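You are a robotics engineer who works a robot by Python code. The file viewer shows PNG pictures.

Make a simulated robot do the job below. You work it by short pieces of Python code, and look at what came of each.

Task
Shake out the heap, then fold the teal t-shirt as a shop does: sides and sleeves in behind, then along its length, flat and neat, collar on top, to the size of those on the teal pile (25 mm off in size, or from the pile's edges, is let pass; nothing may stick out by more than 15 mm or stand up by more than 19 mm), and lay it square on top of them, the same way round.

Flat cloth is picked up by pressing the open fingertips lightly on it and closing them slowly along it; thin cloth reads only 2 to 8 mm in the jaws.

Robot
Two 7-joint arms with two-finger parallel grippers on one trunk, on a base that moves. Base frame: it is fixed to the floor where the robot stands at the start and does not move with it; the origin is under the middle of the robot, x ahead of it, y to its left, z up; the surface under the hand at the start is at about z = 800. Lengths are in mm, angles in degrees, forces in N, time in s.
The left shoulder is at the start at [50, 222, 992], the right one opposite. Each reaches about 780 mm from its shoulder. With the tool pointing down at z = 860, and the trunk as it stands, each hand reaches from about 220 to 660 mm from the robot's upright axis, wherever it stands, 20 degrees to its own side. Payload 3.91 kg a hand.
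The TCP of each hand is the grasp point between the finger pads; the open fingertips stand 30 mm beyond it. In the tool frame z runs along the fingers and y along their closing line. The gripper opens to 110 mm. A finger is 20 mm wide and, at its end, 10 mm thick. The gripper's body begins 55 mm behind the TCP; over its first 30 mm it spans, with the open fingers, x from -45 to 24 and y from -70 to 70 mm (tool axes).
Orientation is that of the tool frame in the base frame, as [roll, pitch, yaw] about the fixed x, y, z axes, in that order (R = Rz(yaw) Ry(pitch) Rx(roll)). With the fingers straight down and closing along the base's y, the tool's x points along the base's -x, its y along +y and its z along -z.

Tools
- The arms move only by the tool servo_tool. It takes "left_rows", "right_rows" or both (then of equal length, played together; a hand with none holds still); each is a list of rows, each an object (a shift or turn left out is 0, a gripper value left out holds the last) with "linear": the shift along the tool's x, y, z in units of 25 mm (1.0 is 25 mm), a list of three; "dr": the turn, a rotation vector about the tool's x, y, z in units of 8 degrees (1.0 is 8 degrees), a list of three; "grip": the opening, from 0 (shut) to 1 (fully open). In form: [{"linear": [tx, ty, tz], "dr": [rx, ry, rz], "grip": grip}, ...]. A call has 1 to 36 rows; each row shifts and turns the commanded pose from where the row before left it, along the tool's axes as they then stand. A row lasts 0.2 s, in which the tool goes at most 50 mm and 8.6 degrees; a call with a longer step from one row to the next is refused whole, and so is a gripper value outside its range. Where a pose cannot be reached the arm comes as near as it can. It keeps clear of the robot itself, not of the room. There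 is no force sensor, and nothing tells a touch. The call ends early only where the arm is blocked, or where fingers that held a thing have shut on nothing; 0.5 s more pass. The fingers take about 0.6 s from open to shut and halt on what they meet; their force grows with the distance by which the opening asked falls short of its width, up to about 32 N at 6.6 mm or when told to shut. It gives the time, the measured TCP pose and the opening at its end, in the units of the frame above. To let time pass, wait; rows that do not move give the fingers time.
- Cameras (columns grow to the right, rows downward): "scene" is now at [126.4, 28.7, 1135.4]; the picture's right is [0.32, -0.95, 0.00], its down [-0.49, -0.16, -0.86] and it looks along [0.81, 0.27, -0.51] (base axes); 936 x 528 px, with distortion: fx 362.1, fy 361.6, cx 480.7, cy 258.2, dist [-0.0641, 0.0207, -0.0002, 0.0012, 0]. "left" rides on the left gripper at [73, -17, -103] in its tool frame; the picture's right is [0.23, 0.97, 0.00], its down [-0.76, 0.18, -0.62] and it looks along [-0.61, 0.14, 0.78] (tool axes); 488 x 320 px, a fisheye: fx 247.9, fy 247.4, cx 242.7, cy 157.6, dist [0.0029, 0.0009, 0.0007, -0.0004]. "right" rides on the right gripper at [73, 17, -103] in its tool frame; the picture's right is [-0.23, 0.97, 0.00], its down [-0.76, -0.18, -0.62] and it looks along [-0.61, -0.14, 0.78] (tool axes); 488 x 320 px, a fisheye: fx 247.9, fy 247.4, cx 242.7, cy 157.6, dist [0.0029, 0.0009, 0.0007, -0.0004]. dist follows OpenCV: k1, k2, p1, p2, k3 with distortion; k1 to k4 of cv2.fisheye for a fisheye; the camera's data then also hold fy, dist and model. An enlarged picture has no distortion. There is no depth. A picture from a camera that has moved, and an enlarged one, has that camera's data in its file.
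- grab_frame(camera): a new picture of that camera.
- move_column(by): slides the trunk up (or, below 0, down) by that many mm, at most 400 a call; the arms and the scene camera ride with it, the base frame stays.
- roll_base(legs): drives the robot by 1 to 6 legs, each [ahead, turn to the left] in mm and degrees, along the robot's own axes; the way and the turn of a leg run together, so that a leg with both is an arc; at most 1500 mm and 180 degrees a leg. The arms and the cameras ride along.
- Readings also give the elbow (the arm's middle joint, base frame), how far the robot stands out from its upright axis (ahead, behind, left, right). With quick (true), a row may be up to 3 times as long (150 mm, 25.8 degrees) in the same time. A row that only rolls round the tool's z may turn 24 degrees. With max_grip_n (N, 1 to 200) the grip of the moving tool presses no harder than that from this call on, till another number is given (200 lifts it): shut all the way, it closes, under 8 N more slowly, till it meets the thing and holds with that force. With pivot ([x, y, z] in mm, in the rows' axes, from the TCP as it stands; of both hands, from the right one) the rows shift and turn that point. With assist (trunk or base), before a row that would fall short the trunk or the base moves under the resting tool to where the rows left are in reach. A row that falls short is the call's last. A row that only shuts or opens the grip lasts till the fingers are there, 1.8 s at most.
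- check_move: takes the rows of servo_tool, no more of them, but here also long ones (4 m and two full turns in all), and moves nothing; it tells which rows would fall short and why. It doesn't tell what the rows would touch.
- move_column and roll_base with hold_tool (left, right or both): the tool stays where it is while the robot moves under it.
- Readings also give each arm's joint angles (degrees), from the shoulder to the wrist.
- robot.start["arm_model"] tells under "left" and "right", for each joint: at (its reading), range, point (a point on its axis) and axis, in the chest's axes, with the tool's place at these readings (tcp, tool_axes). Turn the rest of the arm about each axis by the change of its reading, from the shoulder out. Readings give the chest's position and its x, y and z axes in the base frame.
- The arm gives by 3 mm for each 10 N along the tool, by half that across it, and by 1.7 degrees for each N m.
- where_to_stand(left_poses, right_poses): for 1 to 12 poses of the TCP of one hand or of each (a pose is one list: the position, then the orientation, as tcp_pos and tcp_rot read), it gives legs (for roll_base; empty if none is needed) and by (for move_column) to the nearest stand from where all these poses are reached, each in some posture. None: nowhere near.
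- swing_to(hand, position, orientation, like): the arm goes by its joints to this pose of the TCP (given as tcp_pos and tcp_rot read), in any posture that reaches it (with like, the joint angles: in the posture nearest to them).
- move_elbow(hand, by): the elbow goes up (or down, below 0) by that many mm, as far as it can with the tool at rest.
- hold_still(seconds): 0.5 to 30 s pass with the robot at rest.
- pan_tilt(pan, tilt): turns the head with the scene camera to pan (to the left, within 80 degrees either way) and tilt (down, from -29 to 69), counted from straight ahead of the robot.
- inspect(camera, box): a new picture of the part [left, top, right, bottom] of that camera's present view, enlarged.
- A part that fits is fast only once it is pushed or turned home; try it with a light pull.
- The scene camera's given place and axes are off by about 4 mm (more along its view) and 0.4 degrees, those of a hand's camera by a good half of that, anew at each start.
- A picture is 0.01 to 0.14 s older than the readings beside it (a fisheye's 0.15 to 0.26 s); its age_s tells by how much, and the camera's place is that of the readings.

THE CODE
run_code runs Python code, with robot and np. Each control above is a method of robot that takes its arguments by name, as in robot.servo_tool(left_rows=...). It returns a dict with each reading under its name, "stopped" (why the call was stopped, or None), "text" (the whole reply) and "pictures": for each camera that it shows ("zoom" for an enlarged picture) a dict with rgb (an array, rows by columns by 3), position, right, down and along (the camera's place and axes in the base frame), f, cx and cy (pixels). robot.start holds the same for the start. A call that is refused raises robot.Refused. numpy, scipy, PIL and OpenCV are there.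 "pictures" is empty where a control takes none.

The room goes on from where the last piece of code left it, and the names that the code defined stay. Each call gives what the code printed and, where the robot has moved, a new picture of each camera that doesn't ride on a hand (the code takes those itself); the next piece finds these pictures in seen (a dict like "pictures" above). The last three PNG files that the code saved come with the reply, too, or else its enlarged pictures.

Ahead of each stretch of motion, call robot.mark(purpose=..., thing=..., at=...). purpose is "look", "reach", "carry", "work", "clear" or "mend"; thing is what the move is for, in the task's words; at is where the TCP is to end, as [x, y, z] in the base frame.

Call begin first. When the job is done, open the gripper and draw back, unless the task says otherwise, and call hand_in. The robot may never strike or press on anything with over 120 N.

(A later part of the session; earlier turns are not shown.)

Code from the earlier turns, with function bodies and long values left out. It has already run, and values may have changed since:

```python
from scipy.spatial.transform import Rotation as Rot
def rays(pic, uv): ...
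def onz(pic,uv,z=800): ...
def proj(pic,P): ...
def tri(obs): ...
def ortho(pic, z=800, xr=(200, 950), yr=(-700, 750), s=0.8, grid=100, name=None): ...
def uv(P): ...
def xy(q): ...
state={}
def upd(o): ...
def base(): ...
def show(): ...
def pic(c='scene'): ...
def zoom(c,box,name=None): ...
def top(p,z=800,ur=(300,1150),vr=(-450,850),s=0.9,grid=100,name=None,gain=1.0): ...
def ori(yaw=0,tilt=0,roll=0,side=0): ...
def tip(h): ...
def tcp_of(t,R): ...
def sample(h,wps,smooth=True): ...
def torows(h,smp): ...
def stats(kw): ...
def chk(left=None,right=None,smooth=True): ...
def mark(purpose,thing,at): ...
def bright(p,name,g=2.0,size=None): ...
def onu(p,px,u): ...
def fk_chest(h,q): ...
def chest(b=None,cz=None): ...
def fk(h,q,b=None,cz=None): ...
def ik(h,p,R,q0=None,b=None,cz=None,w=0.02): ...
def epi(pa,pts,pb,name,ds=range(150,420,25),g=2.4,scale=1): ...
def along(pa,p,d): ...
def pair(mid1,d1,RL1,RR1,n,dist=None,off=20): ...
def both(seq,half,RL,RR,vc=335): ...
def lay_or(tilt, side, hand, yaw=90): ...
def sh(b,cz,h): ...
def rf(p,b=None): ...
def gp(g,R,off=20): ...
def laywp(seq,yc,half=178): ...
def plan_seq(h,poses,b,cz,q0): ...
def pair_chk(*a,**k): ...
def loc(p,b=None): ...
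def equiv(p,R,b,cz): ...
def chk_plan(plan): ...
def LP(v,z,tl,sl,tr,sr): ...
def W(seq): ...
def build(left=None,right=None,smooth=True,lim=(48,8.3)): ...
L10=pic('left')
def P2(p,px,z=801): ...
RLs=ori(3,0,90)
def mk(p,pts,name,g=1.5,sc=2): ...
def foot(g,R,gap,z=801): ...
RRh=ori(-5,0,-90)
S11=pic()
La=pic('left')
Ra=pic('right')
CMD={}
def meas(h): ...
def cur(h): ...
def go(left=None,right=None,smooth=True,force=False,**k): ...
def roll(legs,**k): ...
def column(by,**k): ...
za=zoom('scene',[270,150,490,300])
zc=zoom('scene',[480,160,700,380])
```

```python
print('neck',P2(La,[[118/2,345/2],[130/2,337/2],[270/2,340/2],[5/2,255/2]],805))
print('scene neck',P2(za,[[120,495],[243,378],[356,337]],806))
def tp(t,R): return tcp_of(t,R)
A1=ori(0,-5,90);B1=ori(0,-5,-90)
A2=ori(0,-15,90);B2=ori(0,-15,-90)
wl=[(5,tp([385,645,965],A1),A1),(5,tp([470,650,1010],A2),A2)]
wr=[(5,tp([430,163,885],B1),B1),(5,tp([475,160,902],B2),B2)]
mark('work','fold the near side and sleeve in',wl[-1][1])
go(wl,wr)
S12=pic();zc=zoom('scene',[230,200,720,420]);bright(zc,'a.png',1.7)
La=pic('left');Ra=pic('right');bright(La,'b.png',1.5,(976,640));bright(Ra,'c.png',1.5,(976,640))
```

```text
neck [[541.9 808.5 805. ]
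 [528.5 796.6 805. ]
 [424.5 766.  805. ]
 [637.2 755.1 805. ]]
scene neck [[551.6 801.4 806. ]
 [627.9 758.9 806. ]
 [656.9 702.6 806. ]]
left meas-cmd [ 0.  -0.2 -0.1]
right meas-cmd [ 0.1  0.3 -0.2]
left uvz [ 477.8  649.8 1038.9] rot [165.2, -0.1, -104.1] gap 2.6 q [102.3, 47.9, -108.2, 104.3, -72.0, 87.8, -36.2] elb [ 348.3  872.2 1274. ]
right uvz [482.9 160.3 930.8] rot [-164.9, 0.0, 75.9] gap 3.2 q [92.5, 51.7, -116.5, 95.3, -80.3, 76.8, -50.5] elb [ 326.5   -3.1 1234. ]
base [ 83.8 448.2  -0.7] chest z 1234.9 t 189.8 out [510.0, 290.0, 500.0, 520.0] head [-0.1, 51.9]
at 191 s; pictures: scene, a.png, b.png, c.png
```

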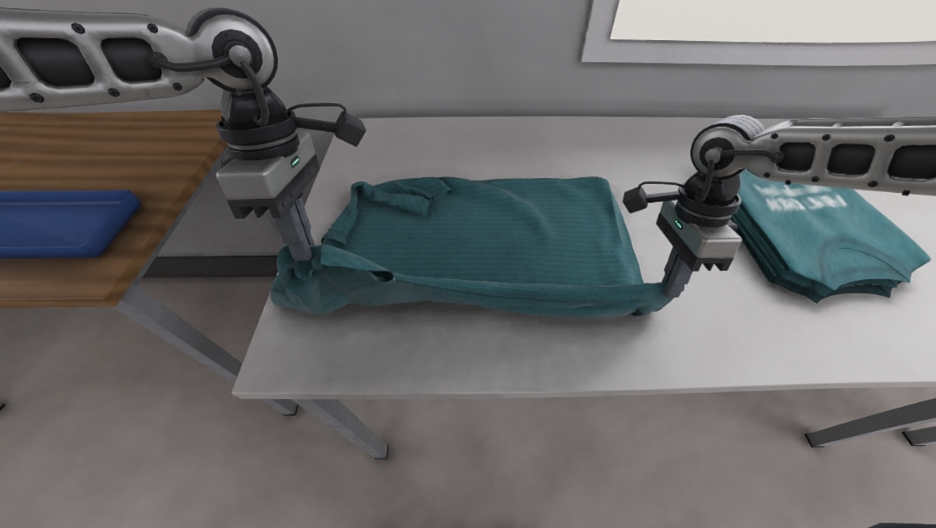

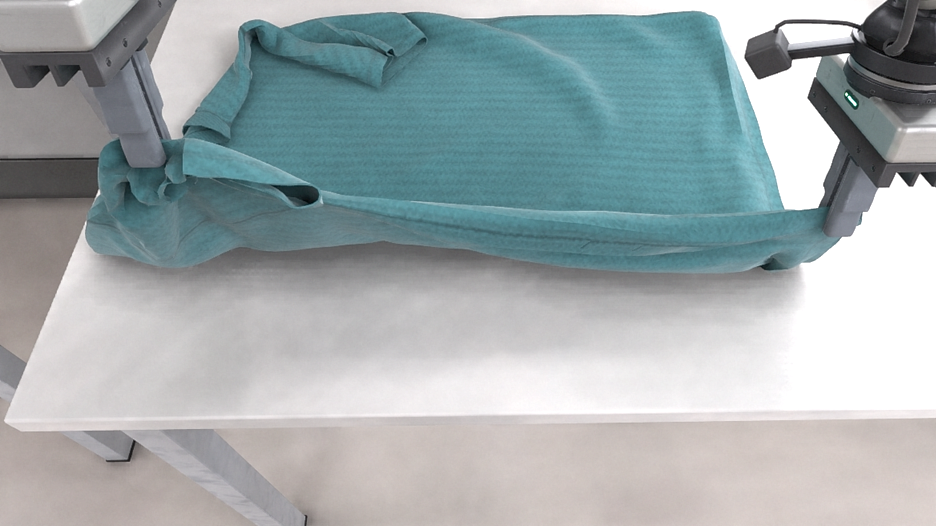

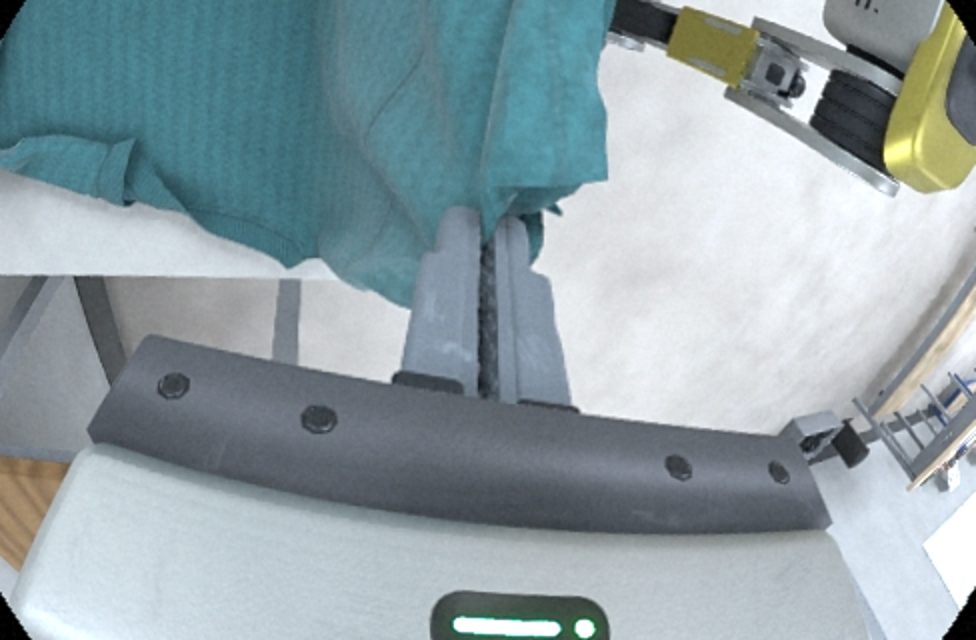

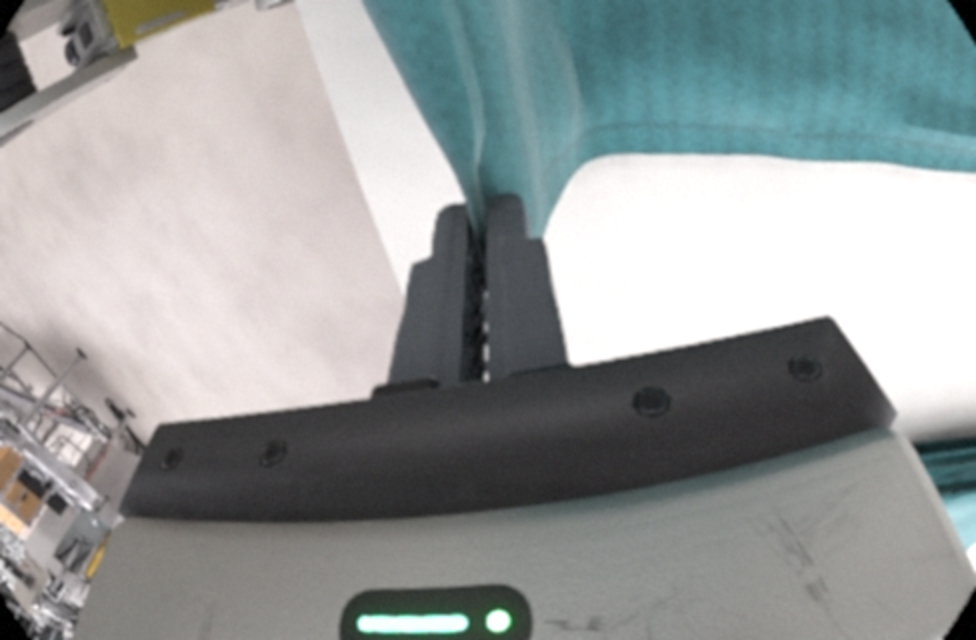

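```python
za=zoom('scene',[560,250,700,340]);bright(za,'a.png',2.3)
zb=zoom('scene',[255,225,435,335]);bright(zb,'b.png',2.3)
top(S12,z=808,ur=(400,950),vr=(50,880),s=1.3,name='c.png',gain=1.5)
print('neck',uv(tri([(La,[287/2,266/2]),(L10,[385/2,278/2])])[0]),P2(La,[[287/2,266/2],[305/2,258/2],[135/2,142/2]],806))
```

```text
neck [560.7 879.9 689.4] [[543.7 803.6 806. ]
 [529.4 795.6 806. ]
 [656.9 701.2 806. ]]
at 194 s; pictures: a.png, b.png, c.png
```

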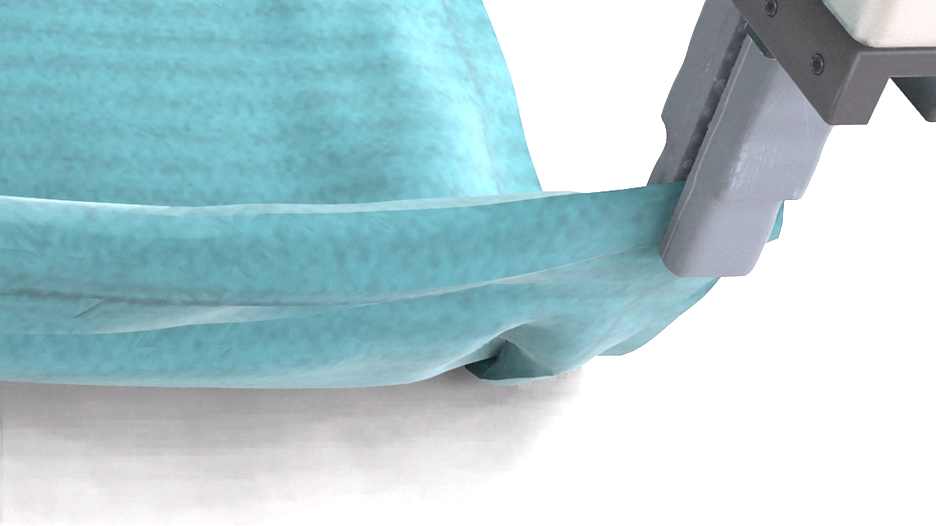

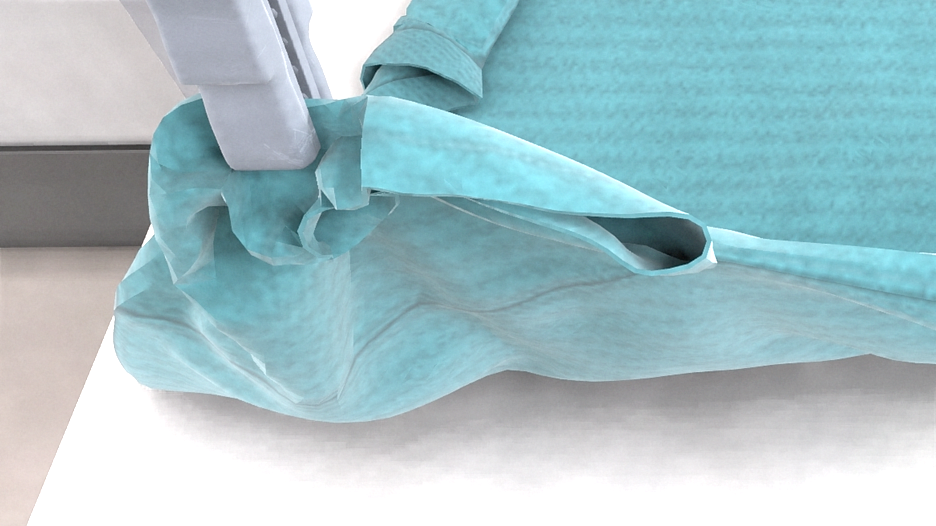

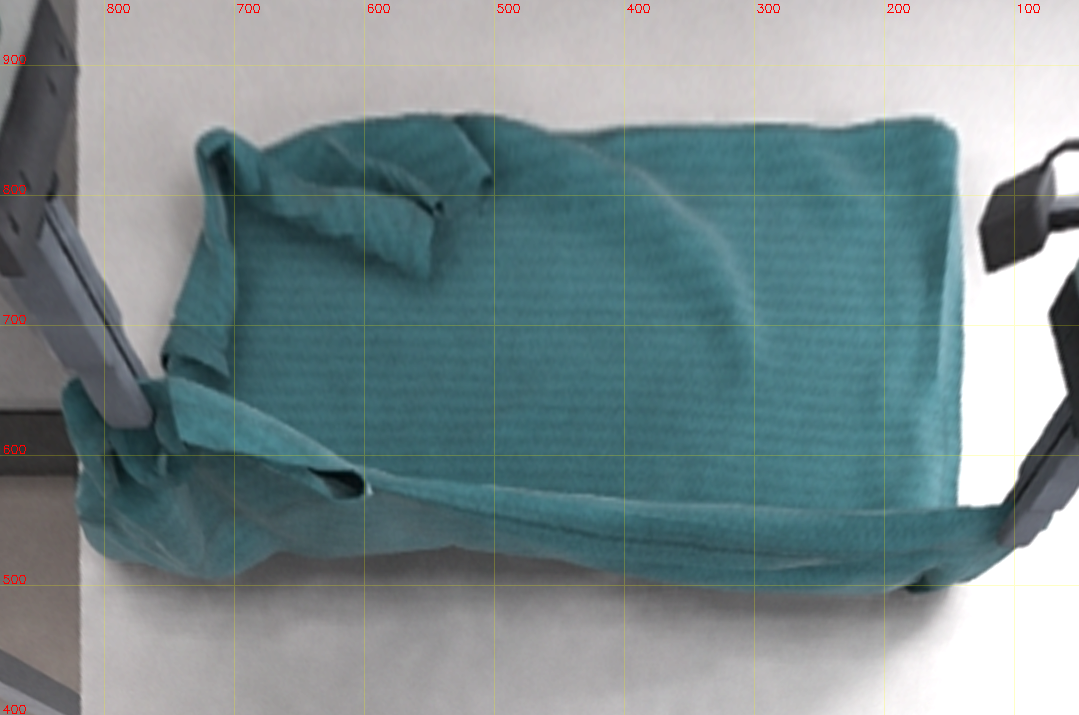

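```python
mark('work','fold the near side and sleeve in',[680,650,850])
roll([[125,0]],hold_tool='both')
A3=ori(0,-22,90);B3=ori(0,-28,-90);A4=ori(0,-25,90);B4=ori(0,-38,-90)
wl=[(5,tp([565,655,950],A3),A3),(5,tp([648,660,850],A4),A4)]
wr=[(5,tp([520,160,868],B3),B3),(5,tp([552,158,828],B4),B4)]
go(wl,wr)
upd(robot.pan_tilt(pan=0,tilt=60))
S12=pic();top(S12,z=812,ur=(400,950),vr=(50,880),s=1.3,name='c.png',gain=1.5)
```

```text
left uvz [ 476.7  650.4 1039. ] rot [164.9, -0.2, -104.0] gap 2.6 q [105.5, 61.1, -110.2, 133.7, -74.6, 85.0, -20.0] elb [ 419.2  914.6 1271. ]
right uvz [481.6 160.  930.7] rot [-164.9, 0.0, 75.8] gap 3.2 q [94.3, 68.6, -121.7, 124.6, -92.1, 75.0, -36.2] elb [ 375.7  -51.7 1234. ]
base [209.4 442.1  -0.9] chest z 1235.0 t 196.7 out [380.0, 290.0, 540.0, 560.0] head [-0.1, 51.9]
left meas-cmd [-0.1 -0.6  0. ]
right meas-cmd [ 0.6 -0.4  0.6]
left uvz [660.6 659.4 877.2] rot [155.3, -0.1, -103.9] gap 2.6 q [80.3, 30.3, -112.0, 65.2, -71.8, 82.6, -58.0] elb [ 523.2  795.2 1183. ]
right uvz [571.  157.6 852.2] rot [-142.1, -0.1, 76.0] gap 3.2 q [77.6, 39.2, -117.9, 72.5, -68.4, 86.0, -62.9] elb [ 487.    43.1 1175. ]
base [209.5 442.1  -0.9] chest z 1235.7 t 199.3 out [590.0, 290.0, 430.0, 470.0] head [-0.1, 51.9]
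at 200 s; pictures: scene, c.png
```

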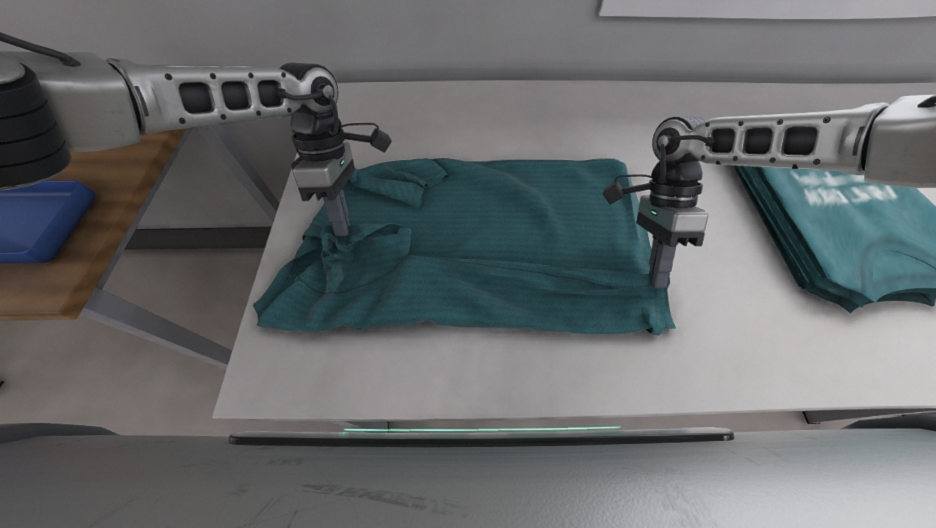

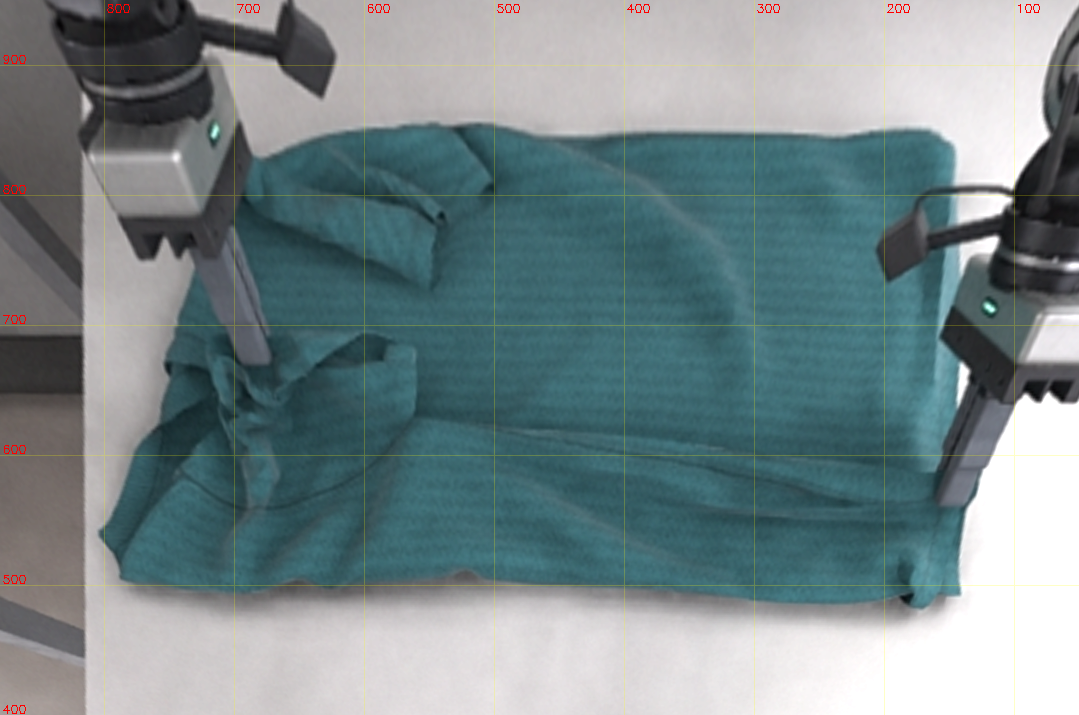

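```python
mark('mend','the near fold of the teal t-shirt',[660,655,850])
Am=ori(0,-25,90);Bm=ori(0,-20,-90)
wl=[(4,tp([530,655,965],Am),Am),(4,tp([415,655,945],ori(0,-30,90)),ori(0,-30,90))]
wr=[(4,tp([495,160,878],Bm),Bm),(4,tp([440,160,868],Bm),Bm)]
go(wl,wr)
S12=pic();top(S12,z=812,ur=(380,950),vr=(50,880),s=1.3,name='c.png',gain=1.5)
```

```text
left meas-cmd [0.6 0.7 1.4]
right meas-cmd [-1.3 -0.8 -0.1]
left uvz [430.6 655.7 972.4] rot [149.6, 0.1, -104.3] gap 2.6 q [93.9, 58.9, -117.4, 129.9, -75.1, 81.3, -23.9] elb [ 433.   908.7 1238. ]
right uvz [448.9 159.2 896.1] rot [-159.8, -0.2, 76.1] gap 3.2 q [86.0, 68.3, -121.7, 123.7, -94.4, 73.0, -36.4] elb [ 375.7  -51.7 1216. ]
base [209.5 442.1  -0.9] chest z 1235.2 t 202.7 out [370.0, 290.0, 530.0, 560.0] head [-0.1, 59.9]
at 203 s; pictures: scene, c.png
```

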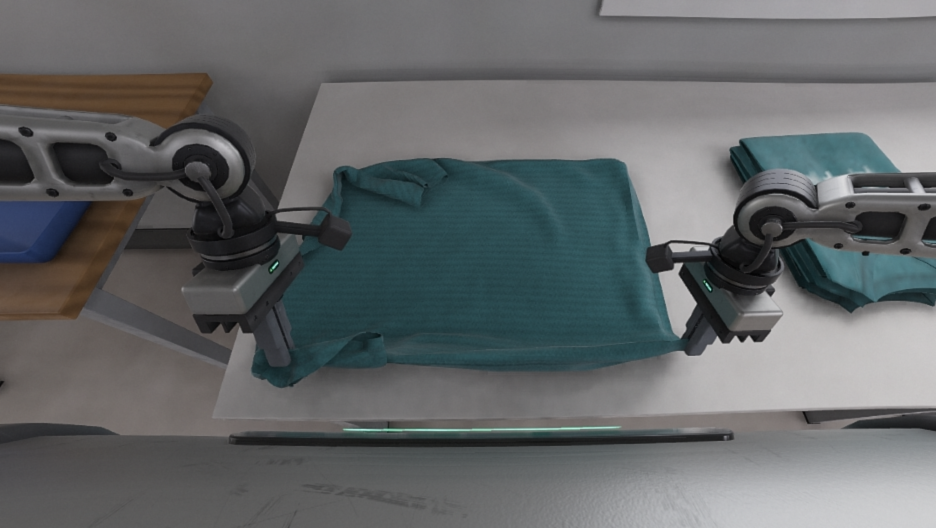

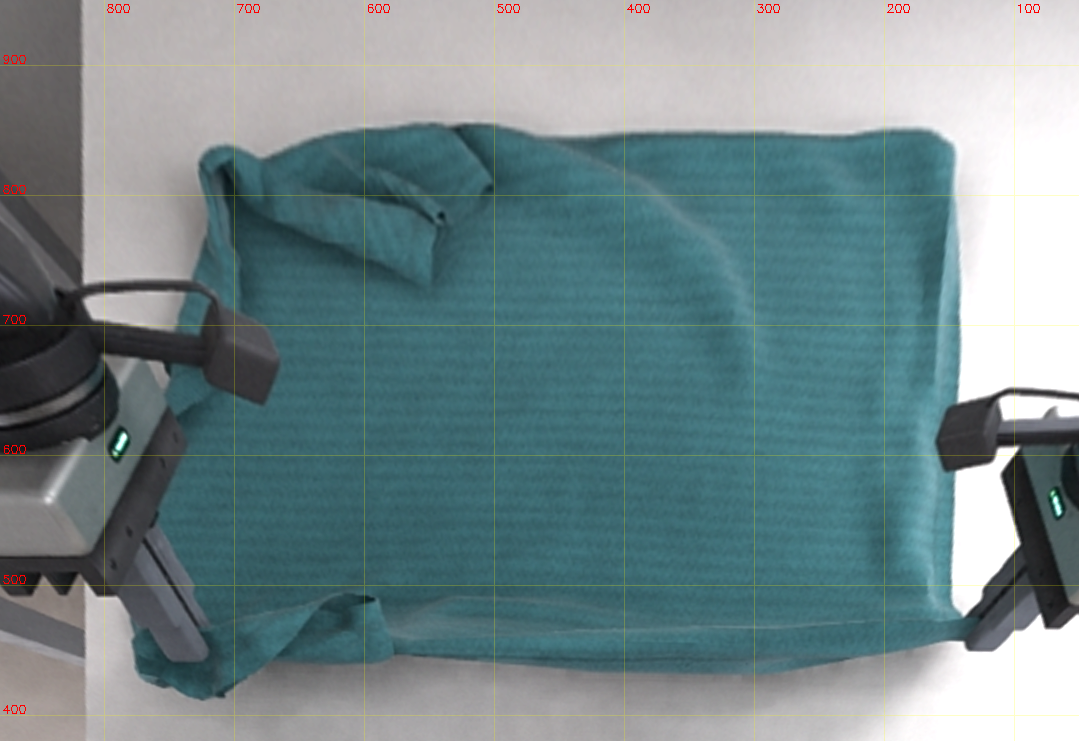

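```python
mark('work','fold the near side and sleeve in',[650,660,860])
A4=ori(0,-30,90);B4=ori(0,-38,-90)
wl=[(4,tp([510,657,950],A4),A4),(3,tp([585,660,905],A4),A4),(3,tp([635,663,840],A4),A4)]
wr=[(4,tp([485,159,868],ori(0,-28,-90)),ori(0,-28,-90)),(3,tp([515,158,848],B4),B4),(3,tp([532,158,824],B4),B4)]
go(wl,wr)
S12=pic();top(S12,z=812,ur=(400,950),vr=(50,880),s=1.3,name='c.png',gain=1.5)
zb=zoom('scene',[235,205,455,365]);bright(zb,'b.png',2.0)
```

```text
left meas-cmd [-0.1 -0.3 -0.9]
right meas-cmd [-0.4 -0.1 -0.1]
left uvz [649.9 662.7 865.1] rot [149.6, 0.1, -104.4] gap 2.6 q [77.5, 27.8, -112.2, 59.6, -69.4, 86.7, -61.6] elb [ 526.1  783.5 1170. ]
right uvz [550.  157.9 847.5] rot [-142.3, -0.1, 75.9] gap 3.2 q [76.0, 42.6, -116.2, 78.2, -71.3, 84.6, -59.9] elb [ 474.9   29.8 1172. ]
base [209.5 442.1  -0.9] chest z 1236.0 t 205.6 out [590.0, 290.0, 420.0, 480.0] head [-0.1, 59.9]
at 206 s; pictures: scene, c.png, b.png
```

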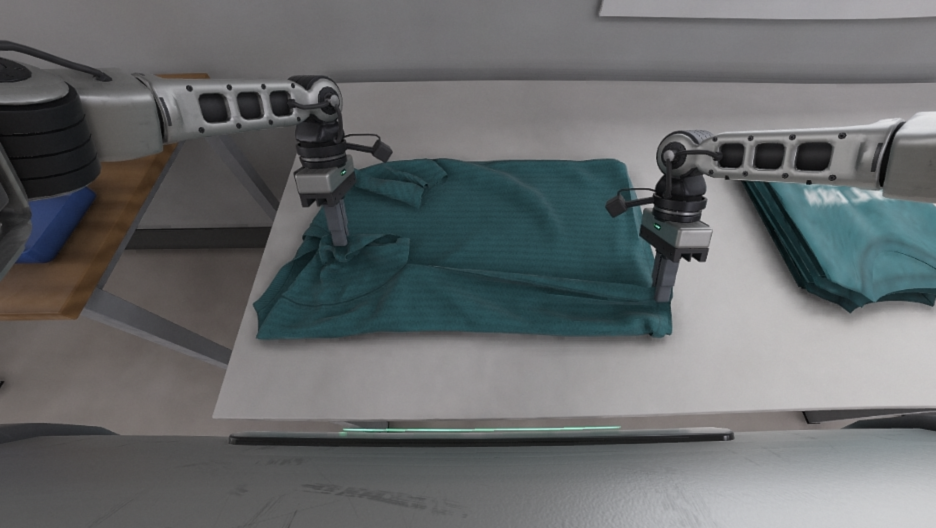

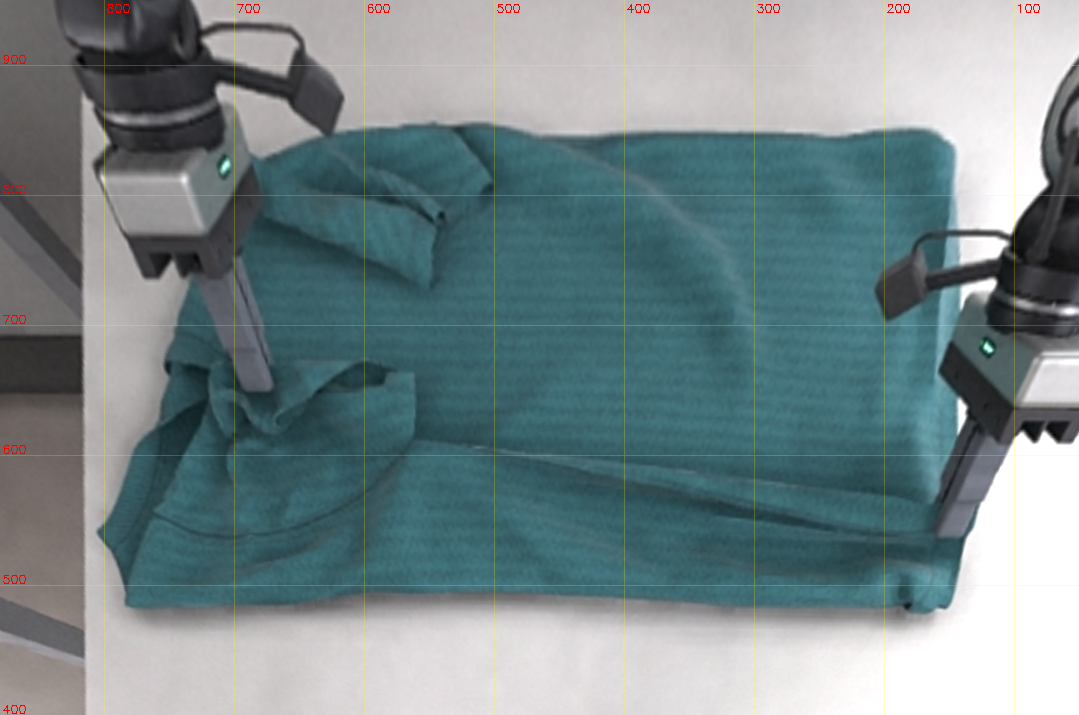

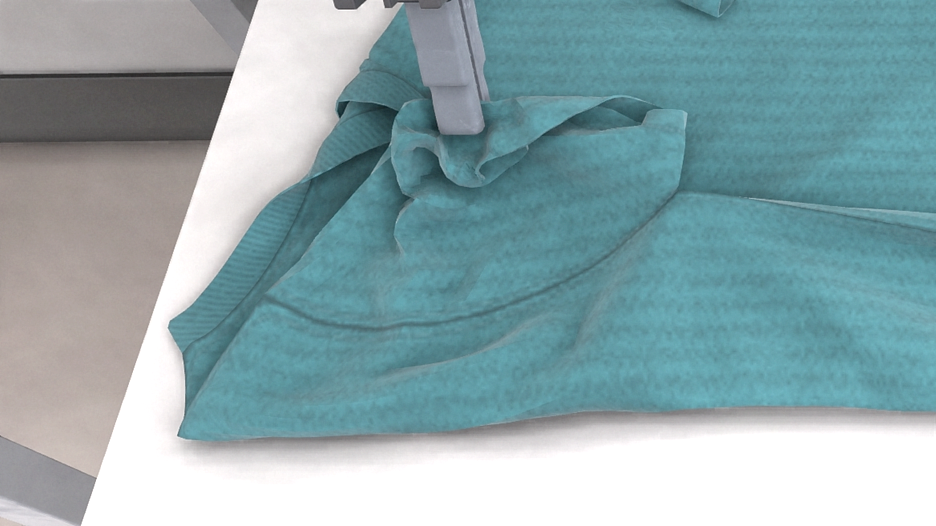

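```python
A5=ori(0,-35,90);B5=ori(0,-40,-90)
mark('clear','the near sleeve and hem corner',[700,663,930])
wl=[(2,tp([642,663,820],A5),A5),(1,None,None,.22),(3,tp([680,663,850],A5),A5,.22),(4,tp([680,663,920],ori(0,-15,90)),ori(0,-15,90),.3)]
wr=[(2,tp([537,158,815],B5),B5),(1,None,None,.2),(3,tp([575,158,845],B5),B5,.2),(4,tp([620,140,920],ori(0,-15,-90)),ori(0,-15,-90),.4)]
go(wl,wr)
S12=pic();top(S12,z=810,ur=(400,950),vr=(50,880),s=1.3,name='c.png',gain=1.5)
La=pic('left');Ra=pic('right');bright(La,'a.png',1.5,(976,640));bright(Ra,'b.png',1.5,(976,640))
```

```text
left meas-cmd [-0.3  0.6  0.5]
right meas-cmd [ 0.9  0.9 -0.3]
left uvz [687.5 663.6 949.5] rot [165.2, 0.2, -104.1] gap 32.5 q [91.6, 35.4, -113.1, 75.8, -73.6, 80.7, -53.0] elb [ 515.2  819.  1235. ]
right uvz [628.7 140.9 948.7] rot [-164.8, 0.3, 76.1] gap 44.4 q [93.2, 51.3, -114.2, 89.8, -78.9, 80.8, -55.6] elb [ 452.1   -2.7 1238. ]
base [209.5 442.1  -0.9] chest z 1235.2 t 209.4 out [580.0, 290.0, 450.0, 510.0] head [-0.1, 59.9]
at 209 s; pictures: scene, c.png, a.png, b.png
```

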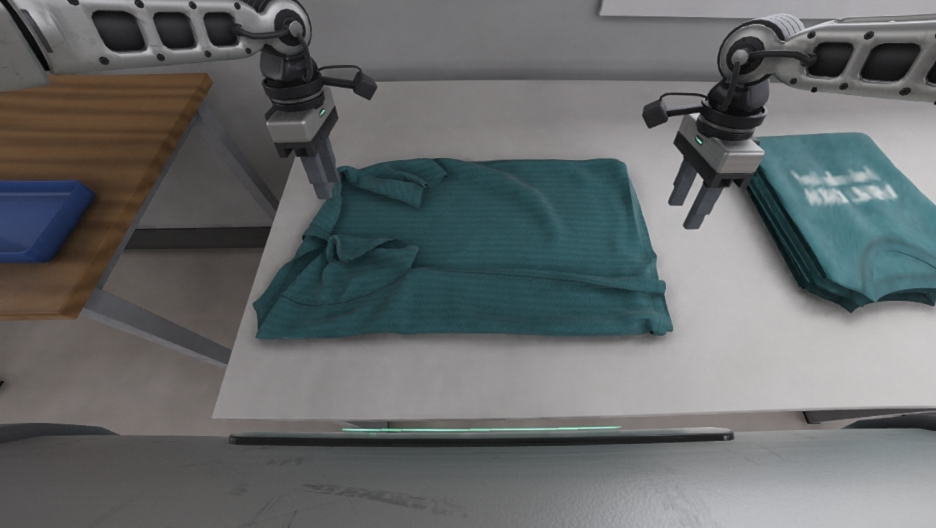

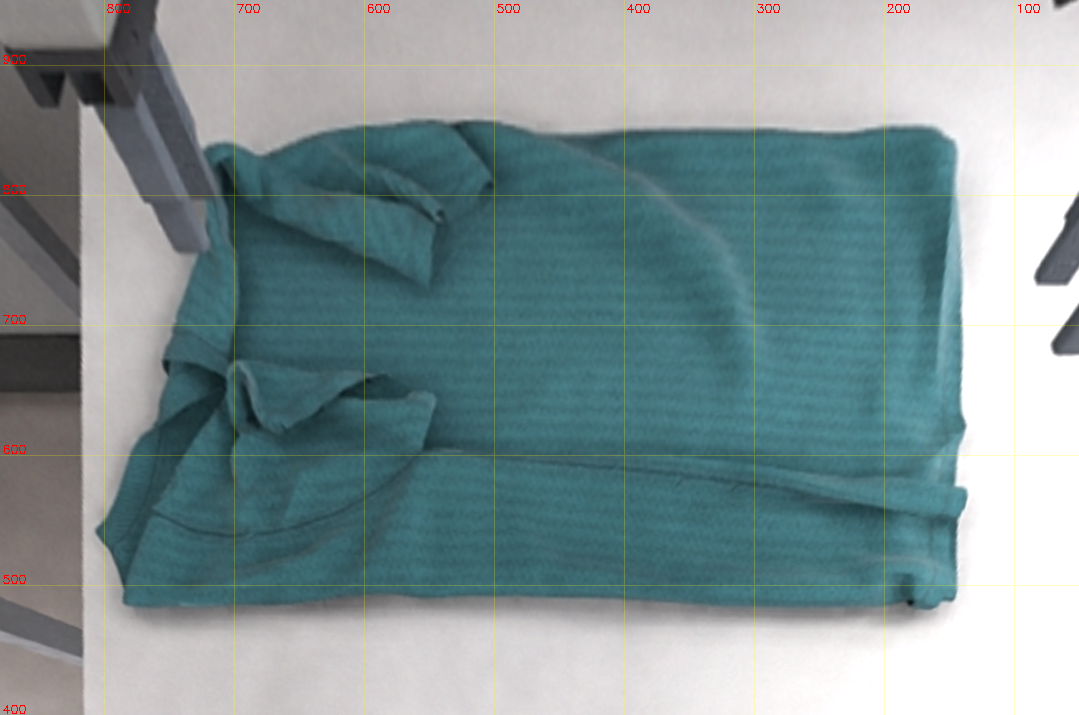

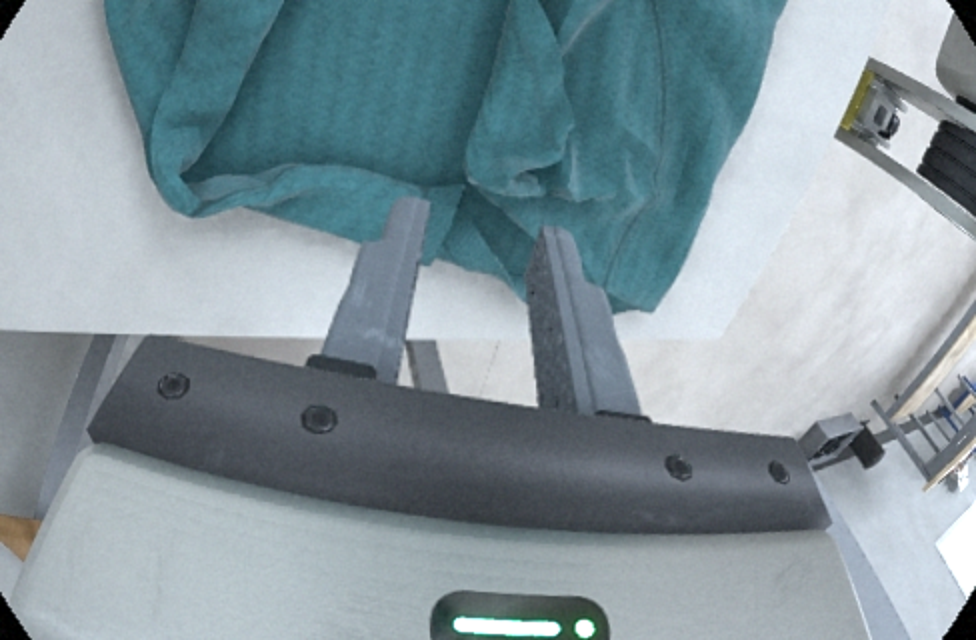

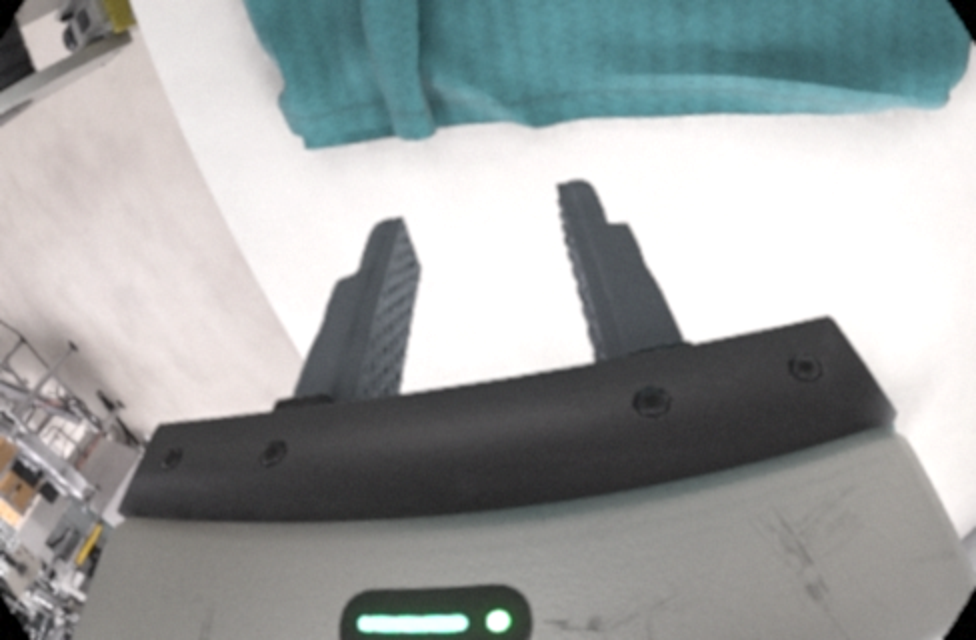

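```python
za=zoom('scene',[280,145,470,295]);bright(za,'a.png',2.1)
zl=zoom('left',[50,0,330,150]);bright(zl,'b.png',1.8,(976,976))
print(zl['rgb'].shape)
zc=zoom('scene',[540,145,700,345]);bright(zc,'c.png',2.0)
```

```text
(488, 488, 3)
at 209 s; pictures: a.png, b.png, c.png
```

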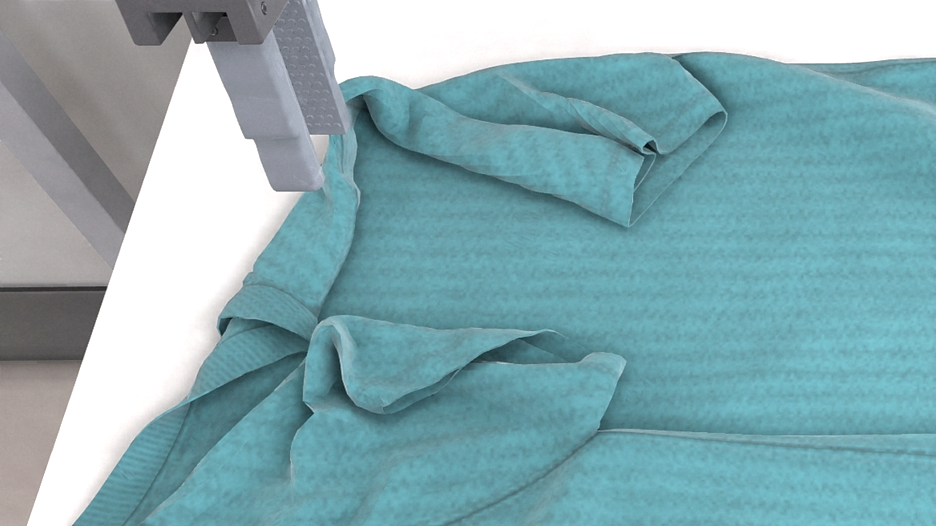

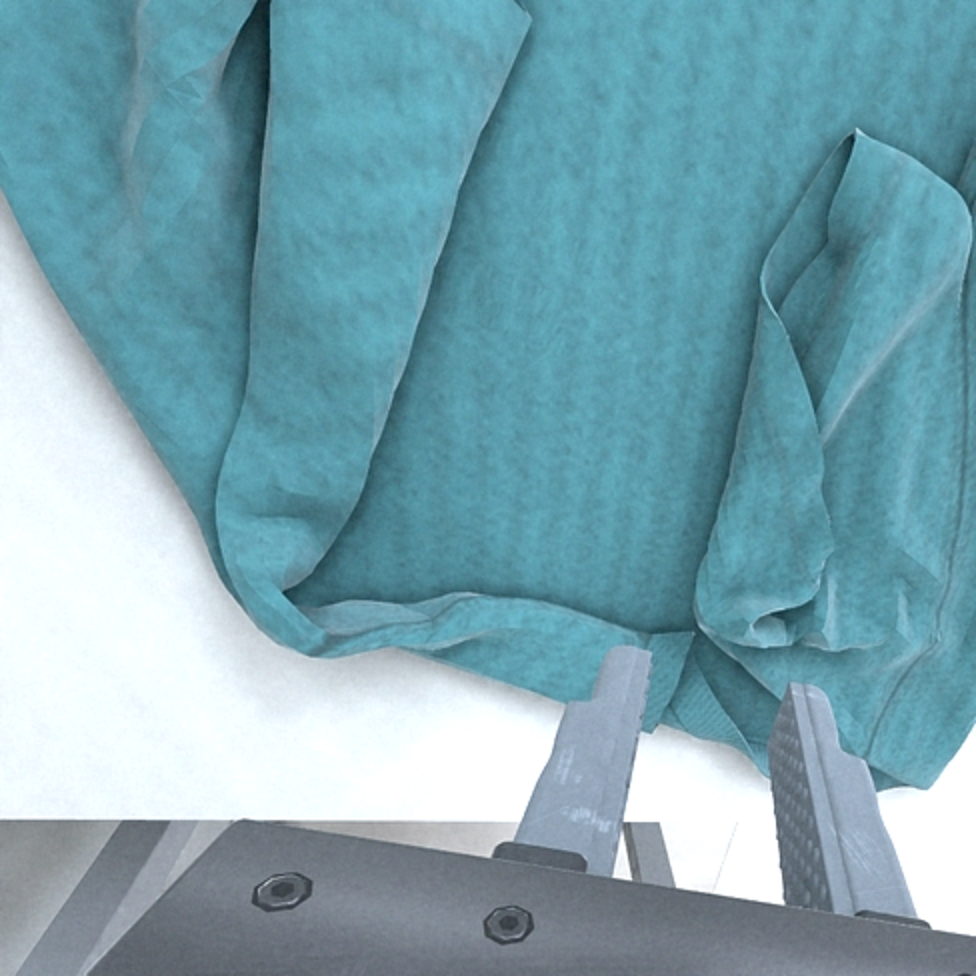

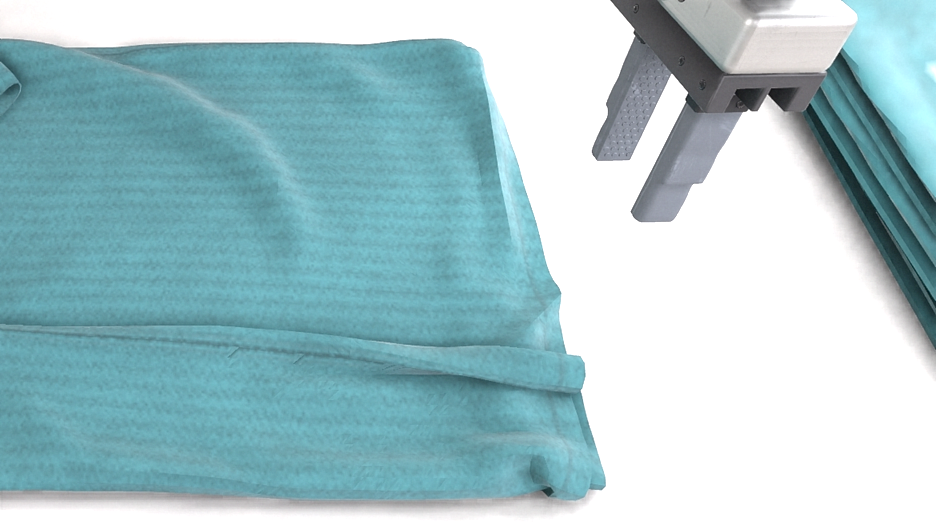

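```python
for nm,a,b in [('far sleeve tip',[629,227],[530,13]),('near sleeve low corner',[625,358],[857,130]),('near tip',[380,413],[832,560]),('near tip2',[345,375],[805,603]),('ridge',[330,317],[698,610]),('far neck',[310,340],[695,632]),('far shoulder',[345,88],[310,655]),('mid',[358,195],[480,595]),('hemedge',[555,331],[762,280])]:
    X,e=tri([(za,a),(zl,[b[0]/2,b[1]/2])]);print(nm,uv(X),e)
print(P2(za,[[645,152],[727,112],[672,57]],815))
print(P2(zc,[[445,40],[475,48],[560,295],[605,488],[583,360]],810))
```

```text
far sleeve tip [726.6 547.2 811.5] [0.8, 0.8]
near sleeve low corner [641.1 543.2 815.8] [0.1, 0.1]
near tip [607.8 656.  821.9] [0.9, 0.9]
near tip2 [620.6 669.9 835.9] [1.2, 1.2]
ridge [659.3 684.7 826.7] [3.9, 3.9]
far neck [654.5 699.3 813.5] [3.2, 3.2]
far shoulder [786.6 696.3 855.2] [0.9, 0.9]
mid [739.7 688.4 823.2] [2.2, 2.2]
hemedge [658.4 579.7 814.5] [0.2, 0.2]
[[775.3 542.1 815. ]
 [804.1 497.8 815. ]
 [847.2 531.1 815. ]]
[[850.2 167.5 810. ]
 [841.3 145.8 810. ]
 [618.4 137.6 810. ]
 [487.3 145.3 810. ]
 [570.8 135.4 810. ]]
at 209 s; pictures: none, as the robot has not moved
```

```python
Av=ori(0,0,90)
mark('work','smooth the sleeve and the collar',[705,800,880])
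wl=[(5,tp([583,662,850],Av),Av,0.12),(2,tp([586,662,814],Av),Av),(4,tp([650,660,813],Av),Av),(3,tp([712,655,812],Av),Av),(2,tp([718,655,835],Av),Av)]
go(wl)
za=zoom('scene',[250,145,470,315]);bright(za,'a.png',2.1)
La=pic('left');bright(La,'b.png',1.5,(976,640))
```

```text
left meas-cmd [ 0.2 -0.5  0. ]
left uvz [718.2 654.5 865. ] rot [179.7, -0.1, -103.7] gap 13.4 q [82.6, 33.2, -114.2, 73.7, -87.8, 61.4, -47.7] elb [ 517.6  809.3 1193. ]
right uvz [628.3 140.5 948.9] rot [-164.7, 0.3, 76.1] gap 44.4 q [93.3, 51.4, -114.2, 89.9, -78.8, 81.0, -55.6] elb [ 452.3   -3.7 1238. ]
base [209.5 442.1  -0.9] chest z 1234.3 t 213.0 out [560.0, 290.0, 440.0, 510.0] head [-0.1, 59.9]
at 213 s; pictures: scene, a.png, b.png
```

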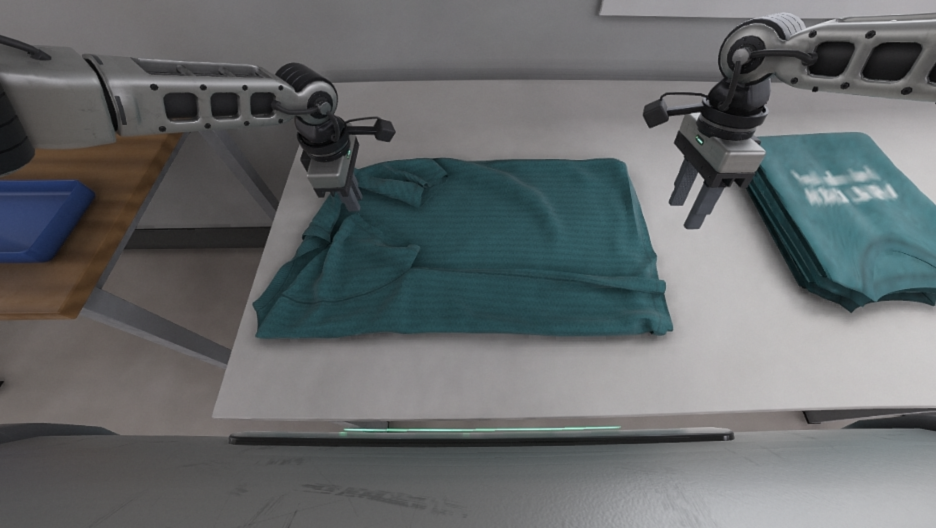

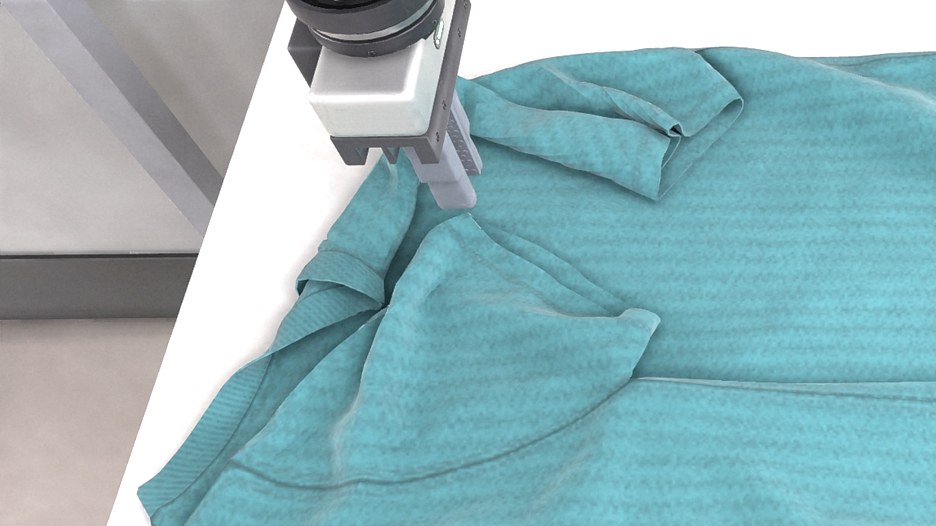

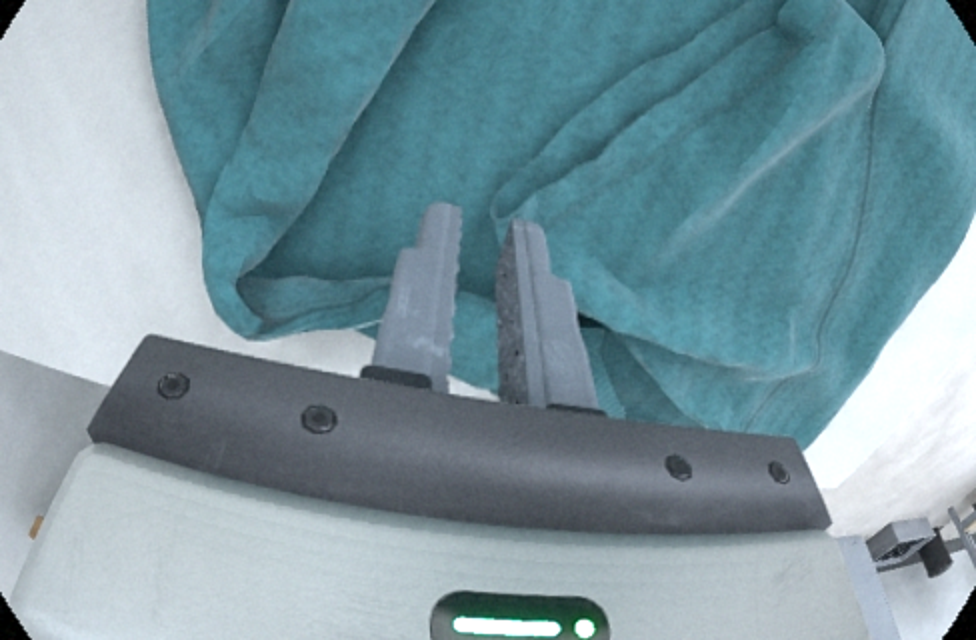

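```python
wl=[(2,tp([735,670,830],Av),Av,0.22),(2,tp([735,672,808],Av),Av),(4,tp([722,735,807],Av),Av),(4,tp([700,795,807],Av),Av),(3,tp([700,790,870],Av),Av)]
go(wl)
S12=pic();top(S12,z=810,ur=(400,950),vr=(50,880),s=1.3,name='c.png',gain=1.5)
za=zoom('scene',[240,145,470,335]);bright(za,'a.png',2.1)
```

```text
left meas-cmd [ 0.  -0.2  0.1]
left uvz [700.  789.8 900.1] rot [-179.7, 0.0, -104.1] gap 24.5 q [88.1, 52.2, -115.6, 78.7, -85.7, 62.9, -63.7] elb [ 459.2  886.4 1219. ]
right uvz [628.4 140.5 948.7] rot [-164.7, 0.3, 76.1] gap 44.4 q [93.3, 51.4, -114.2, 89.9, -78.8, 81.1, -55.6] elb [ 452.3   -3.7 1237. ]
base [209.5 442.1  -0.9] chest z 1233.8 t 216.5 out [540.0, 290.0, 510.0, 510.0] head [-0.1, 59.9]
at 216 s; pictures: scene, c.png, a.png
```

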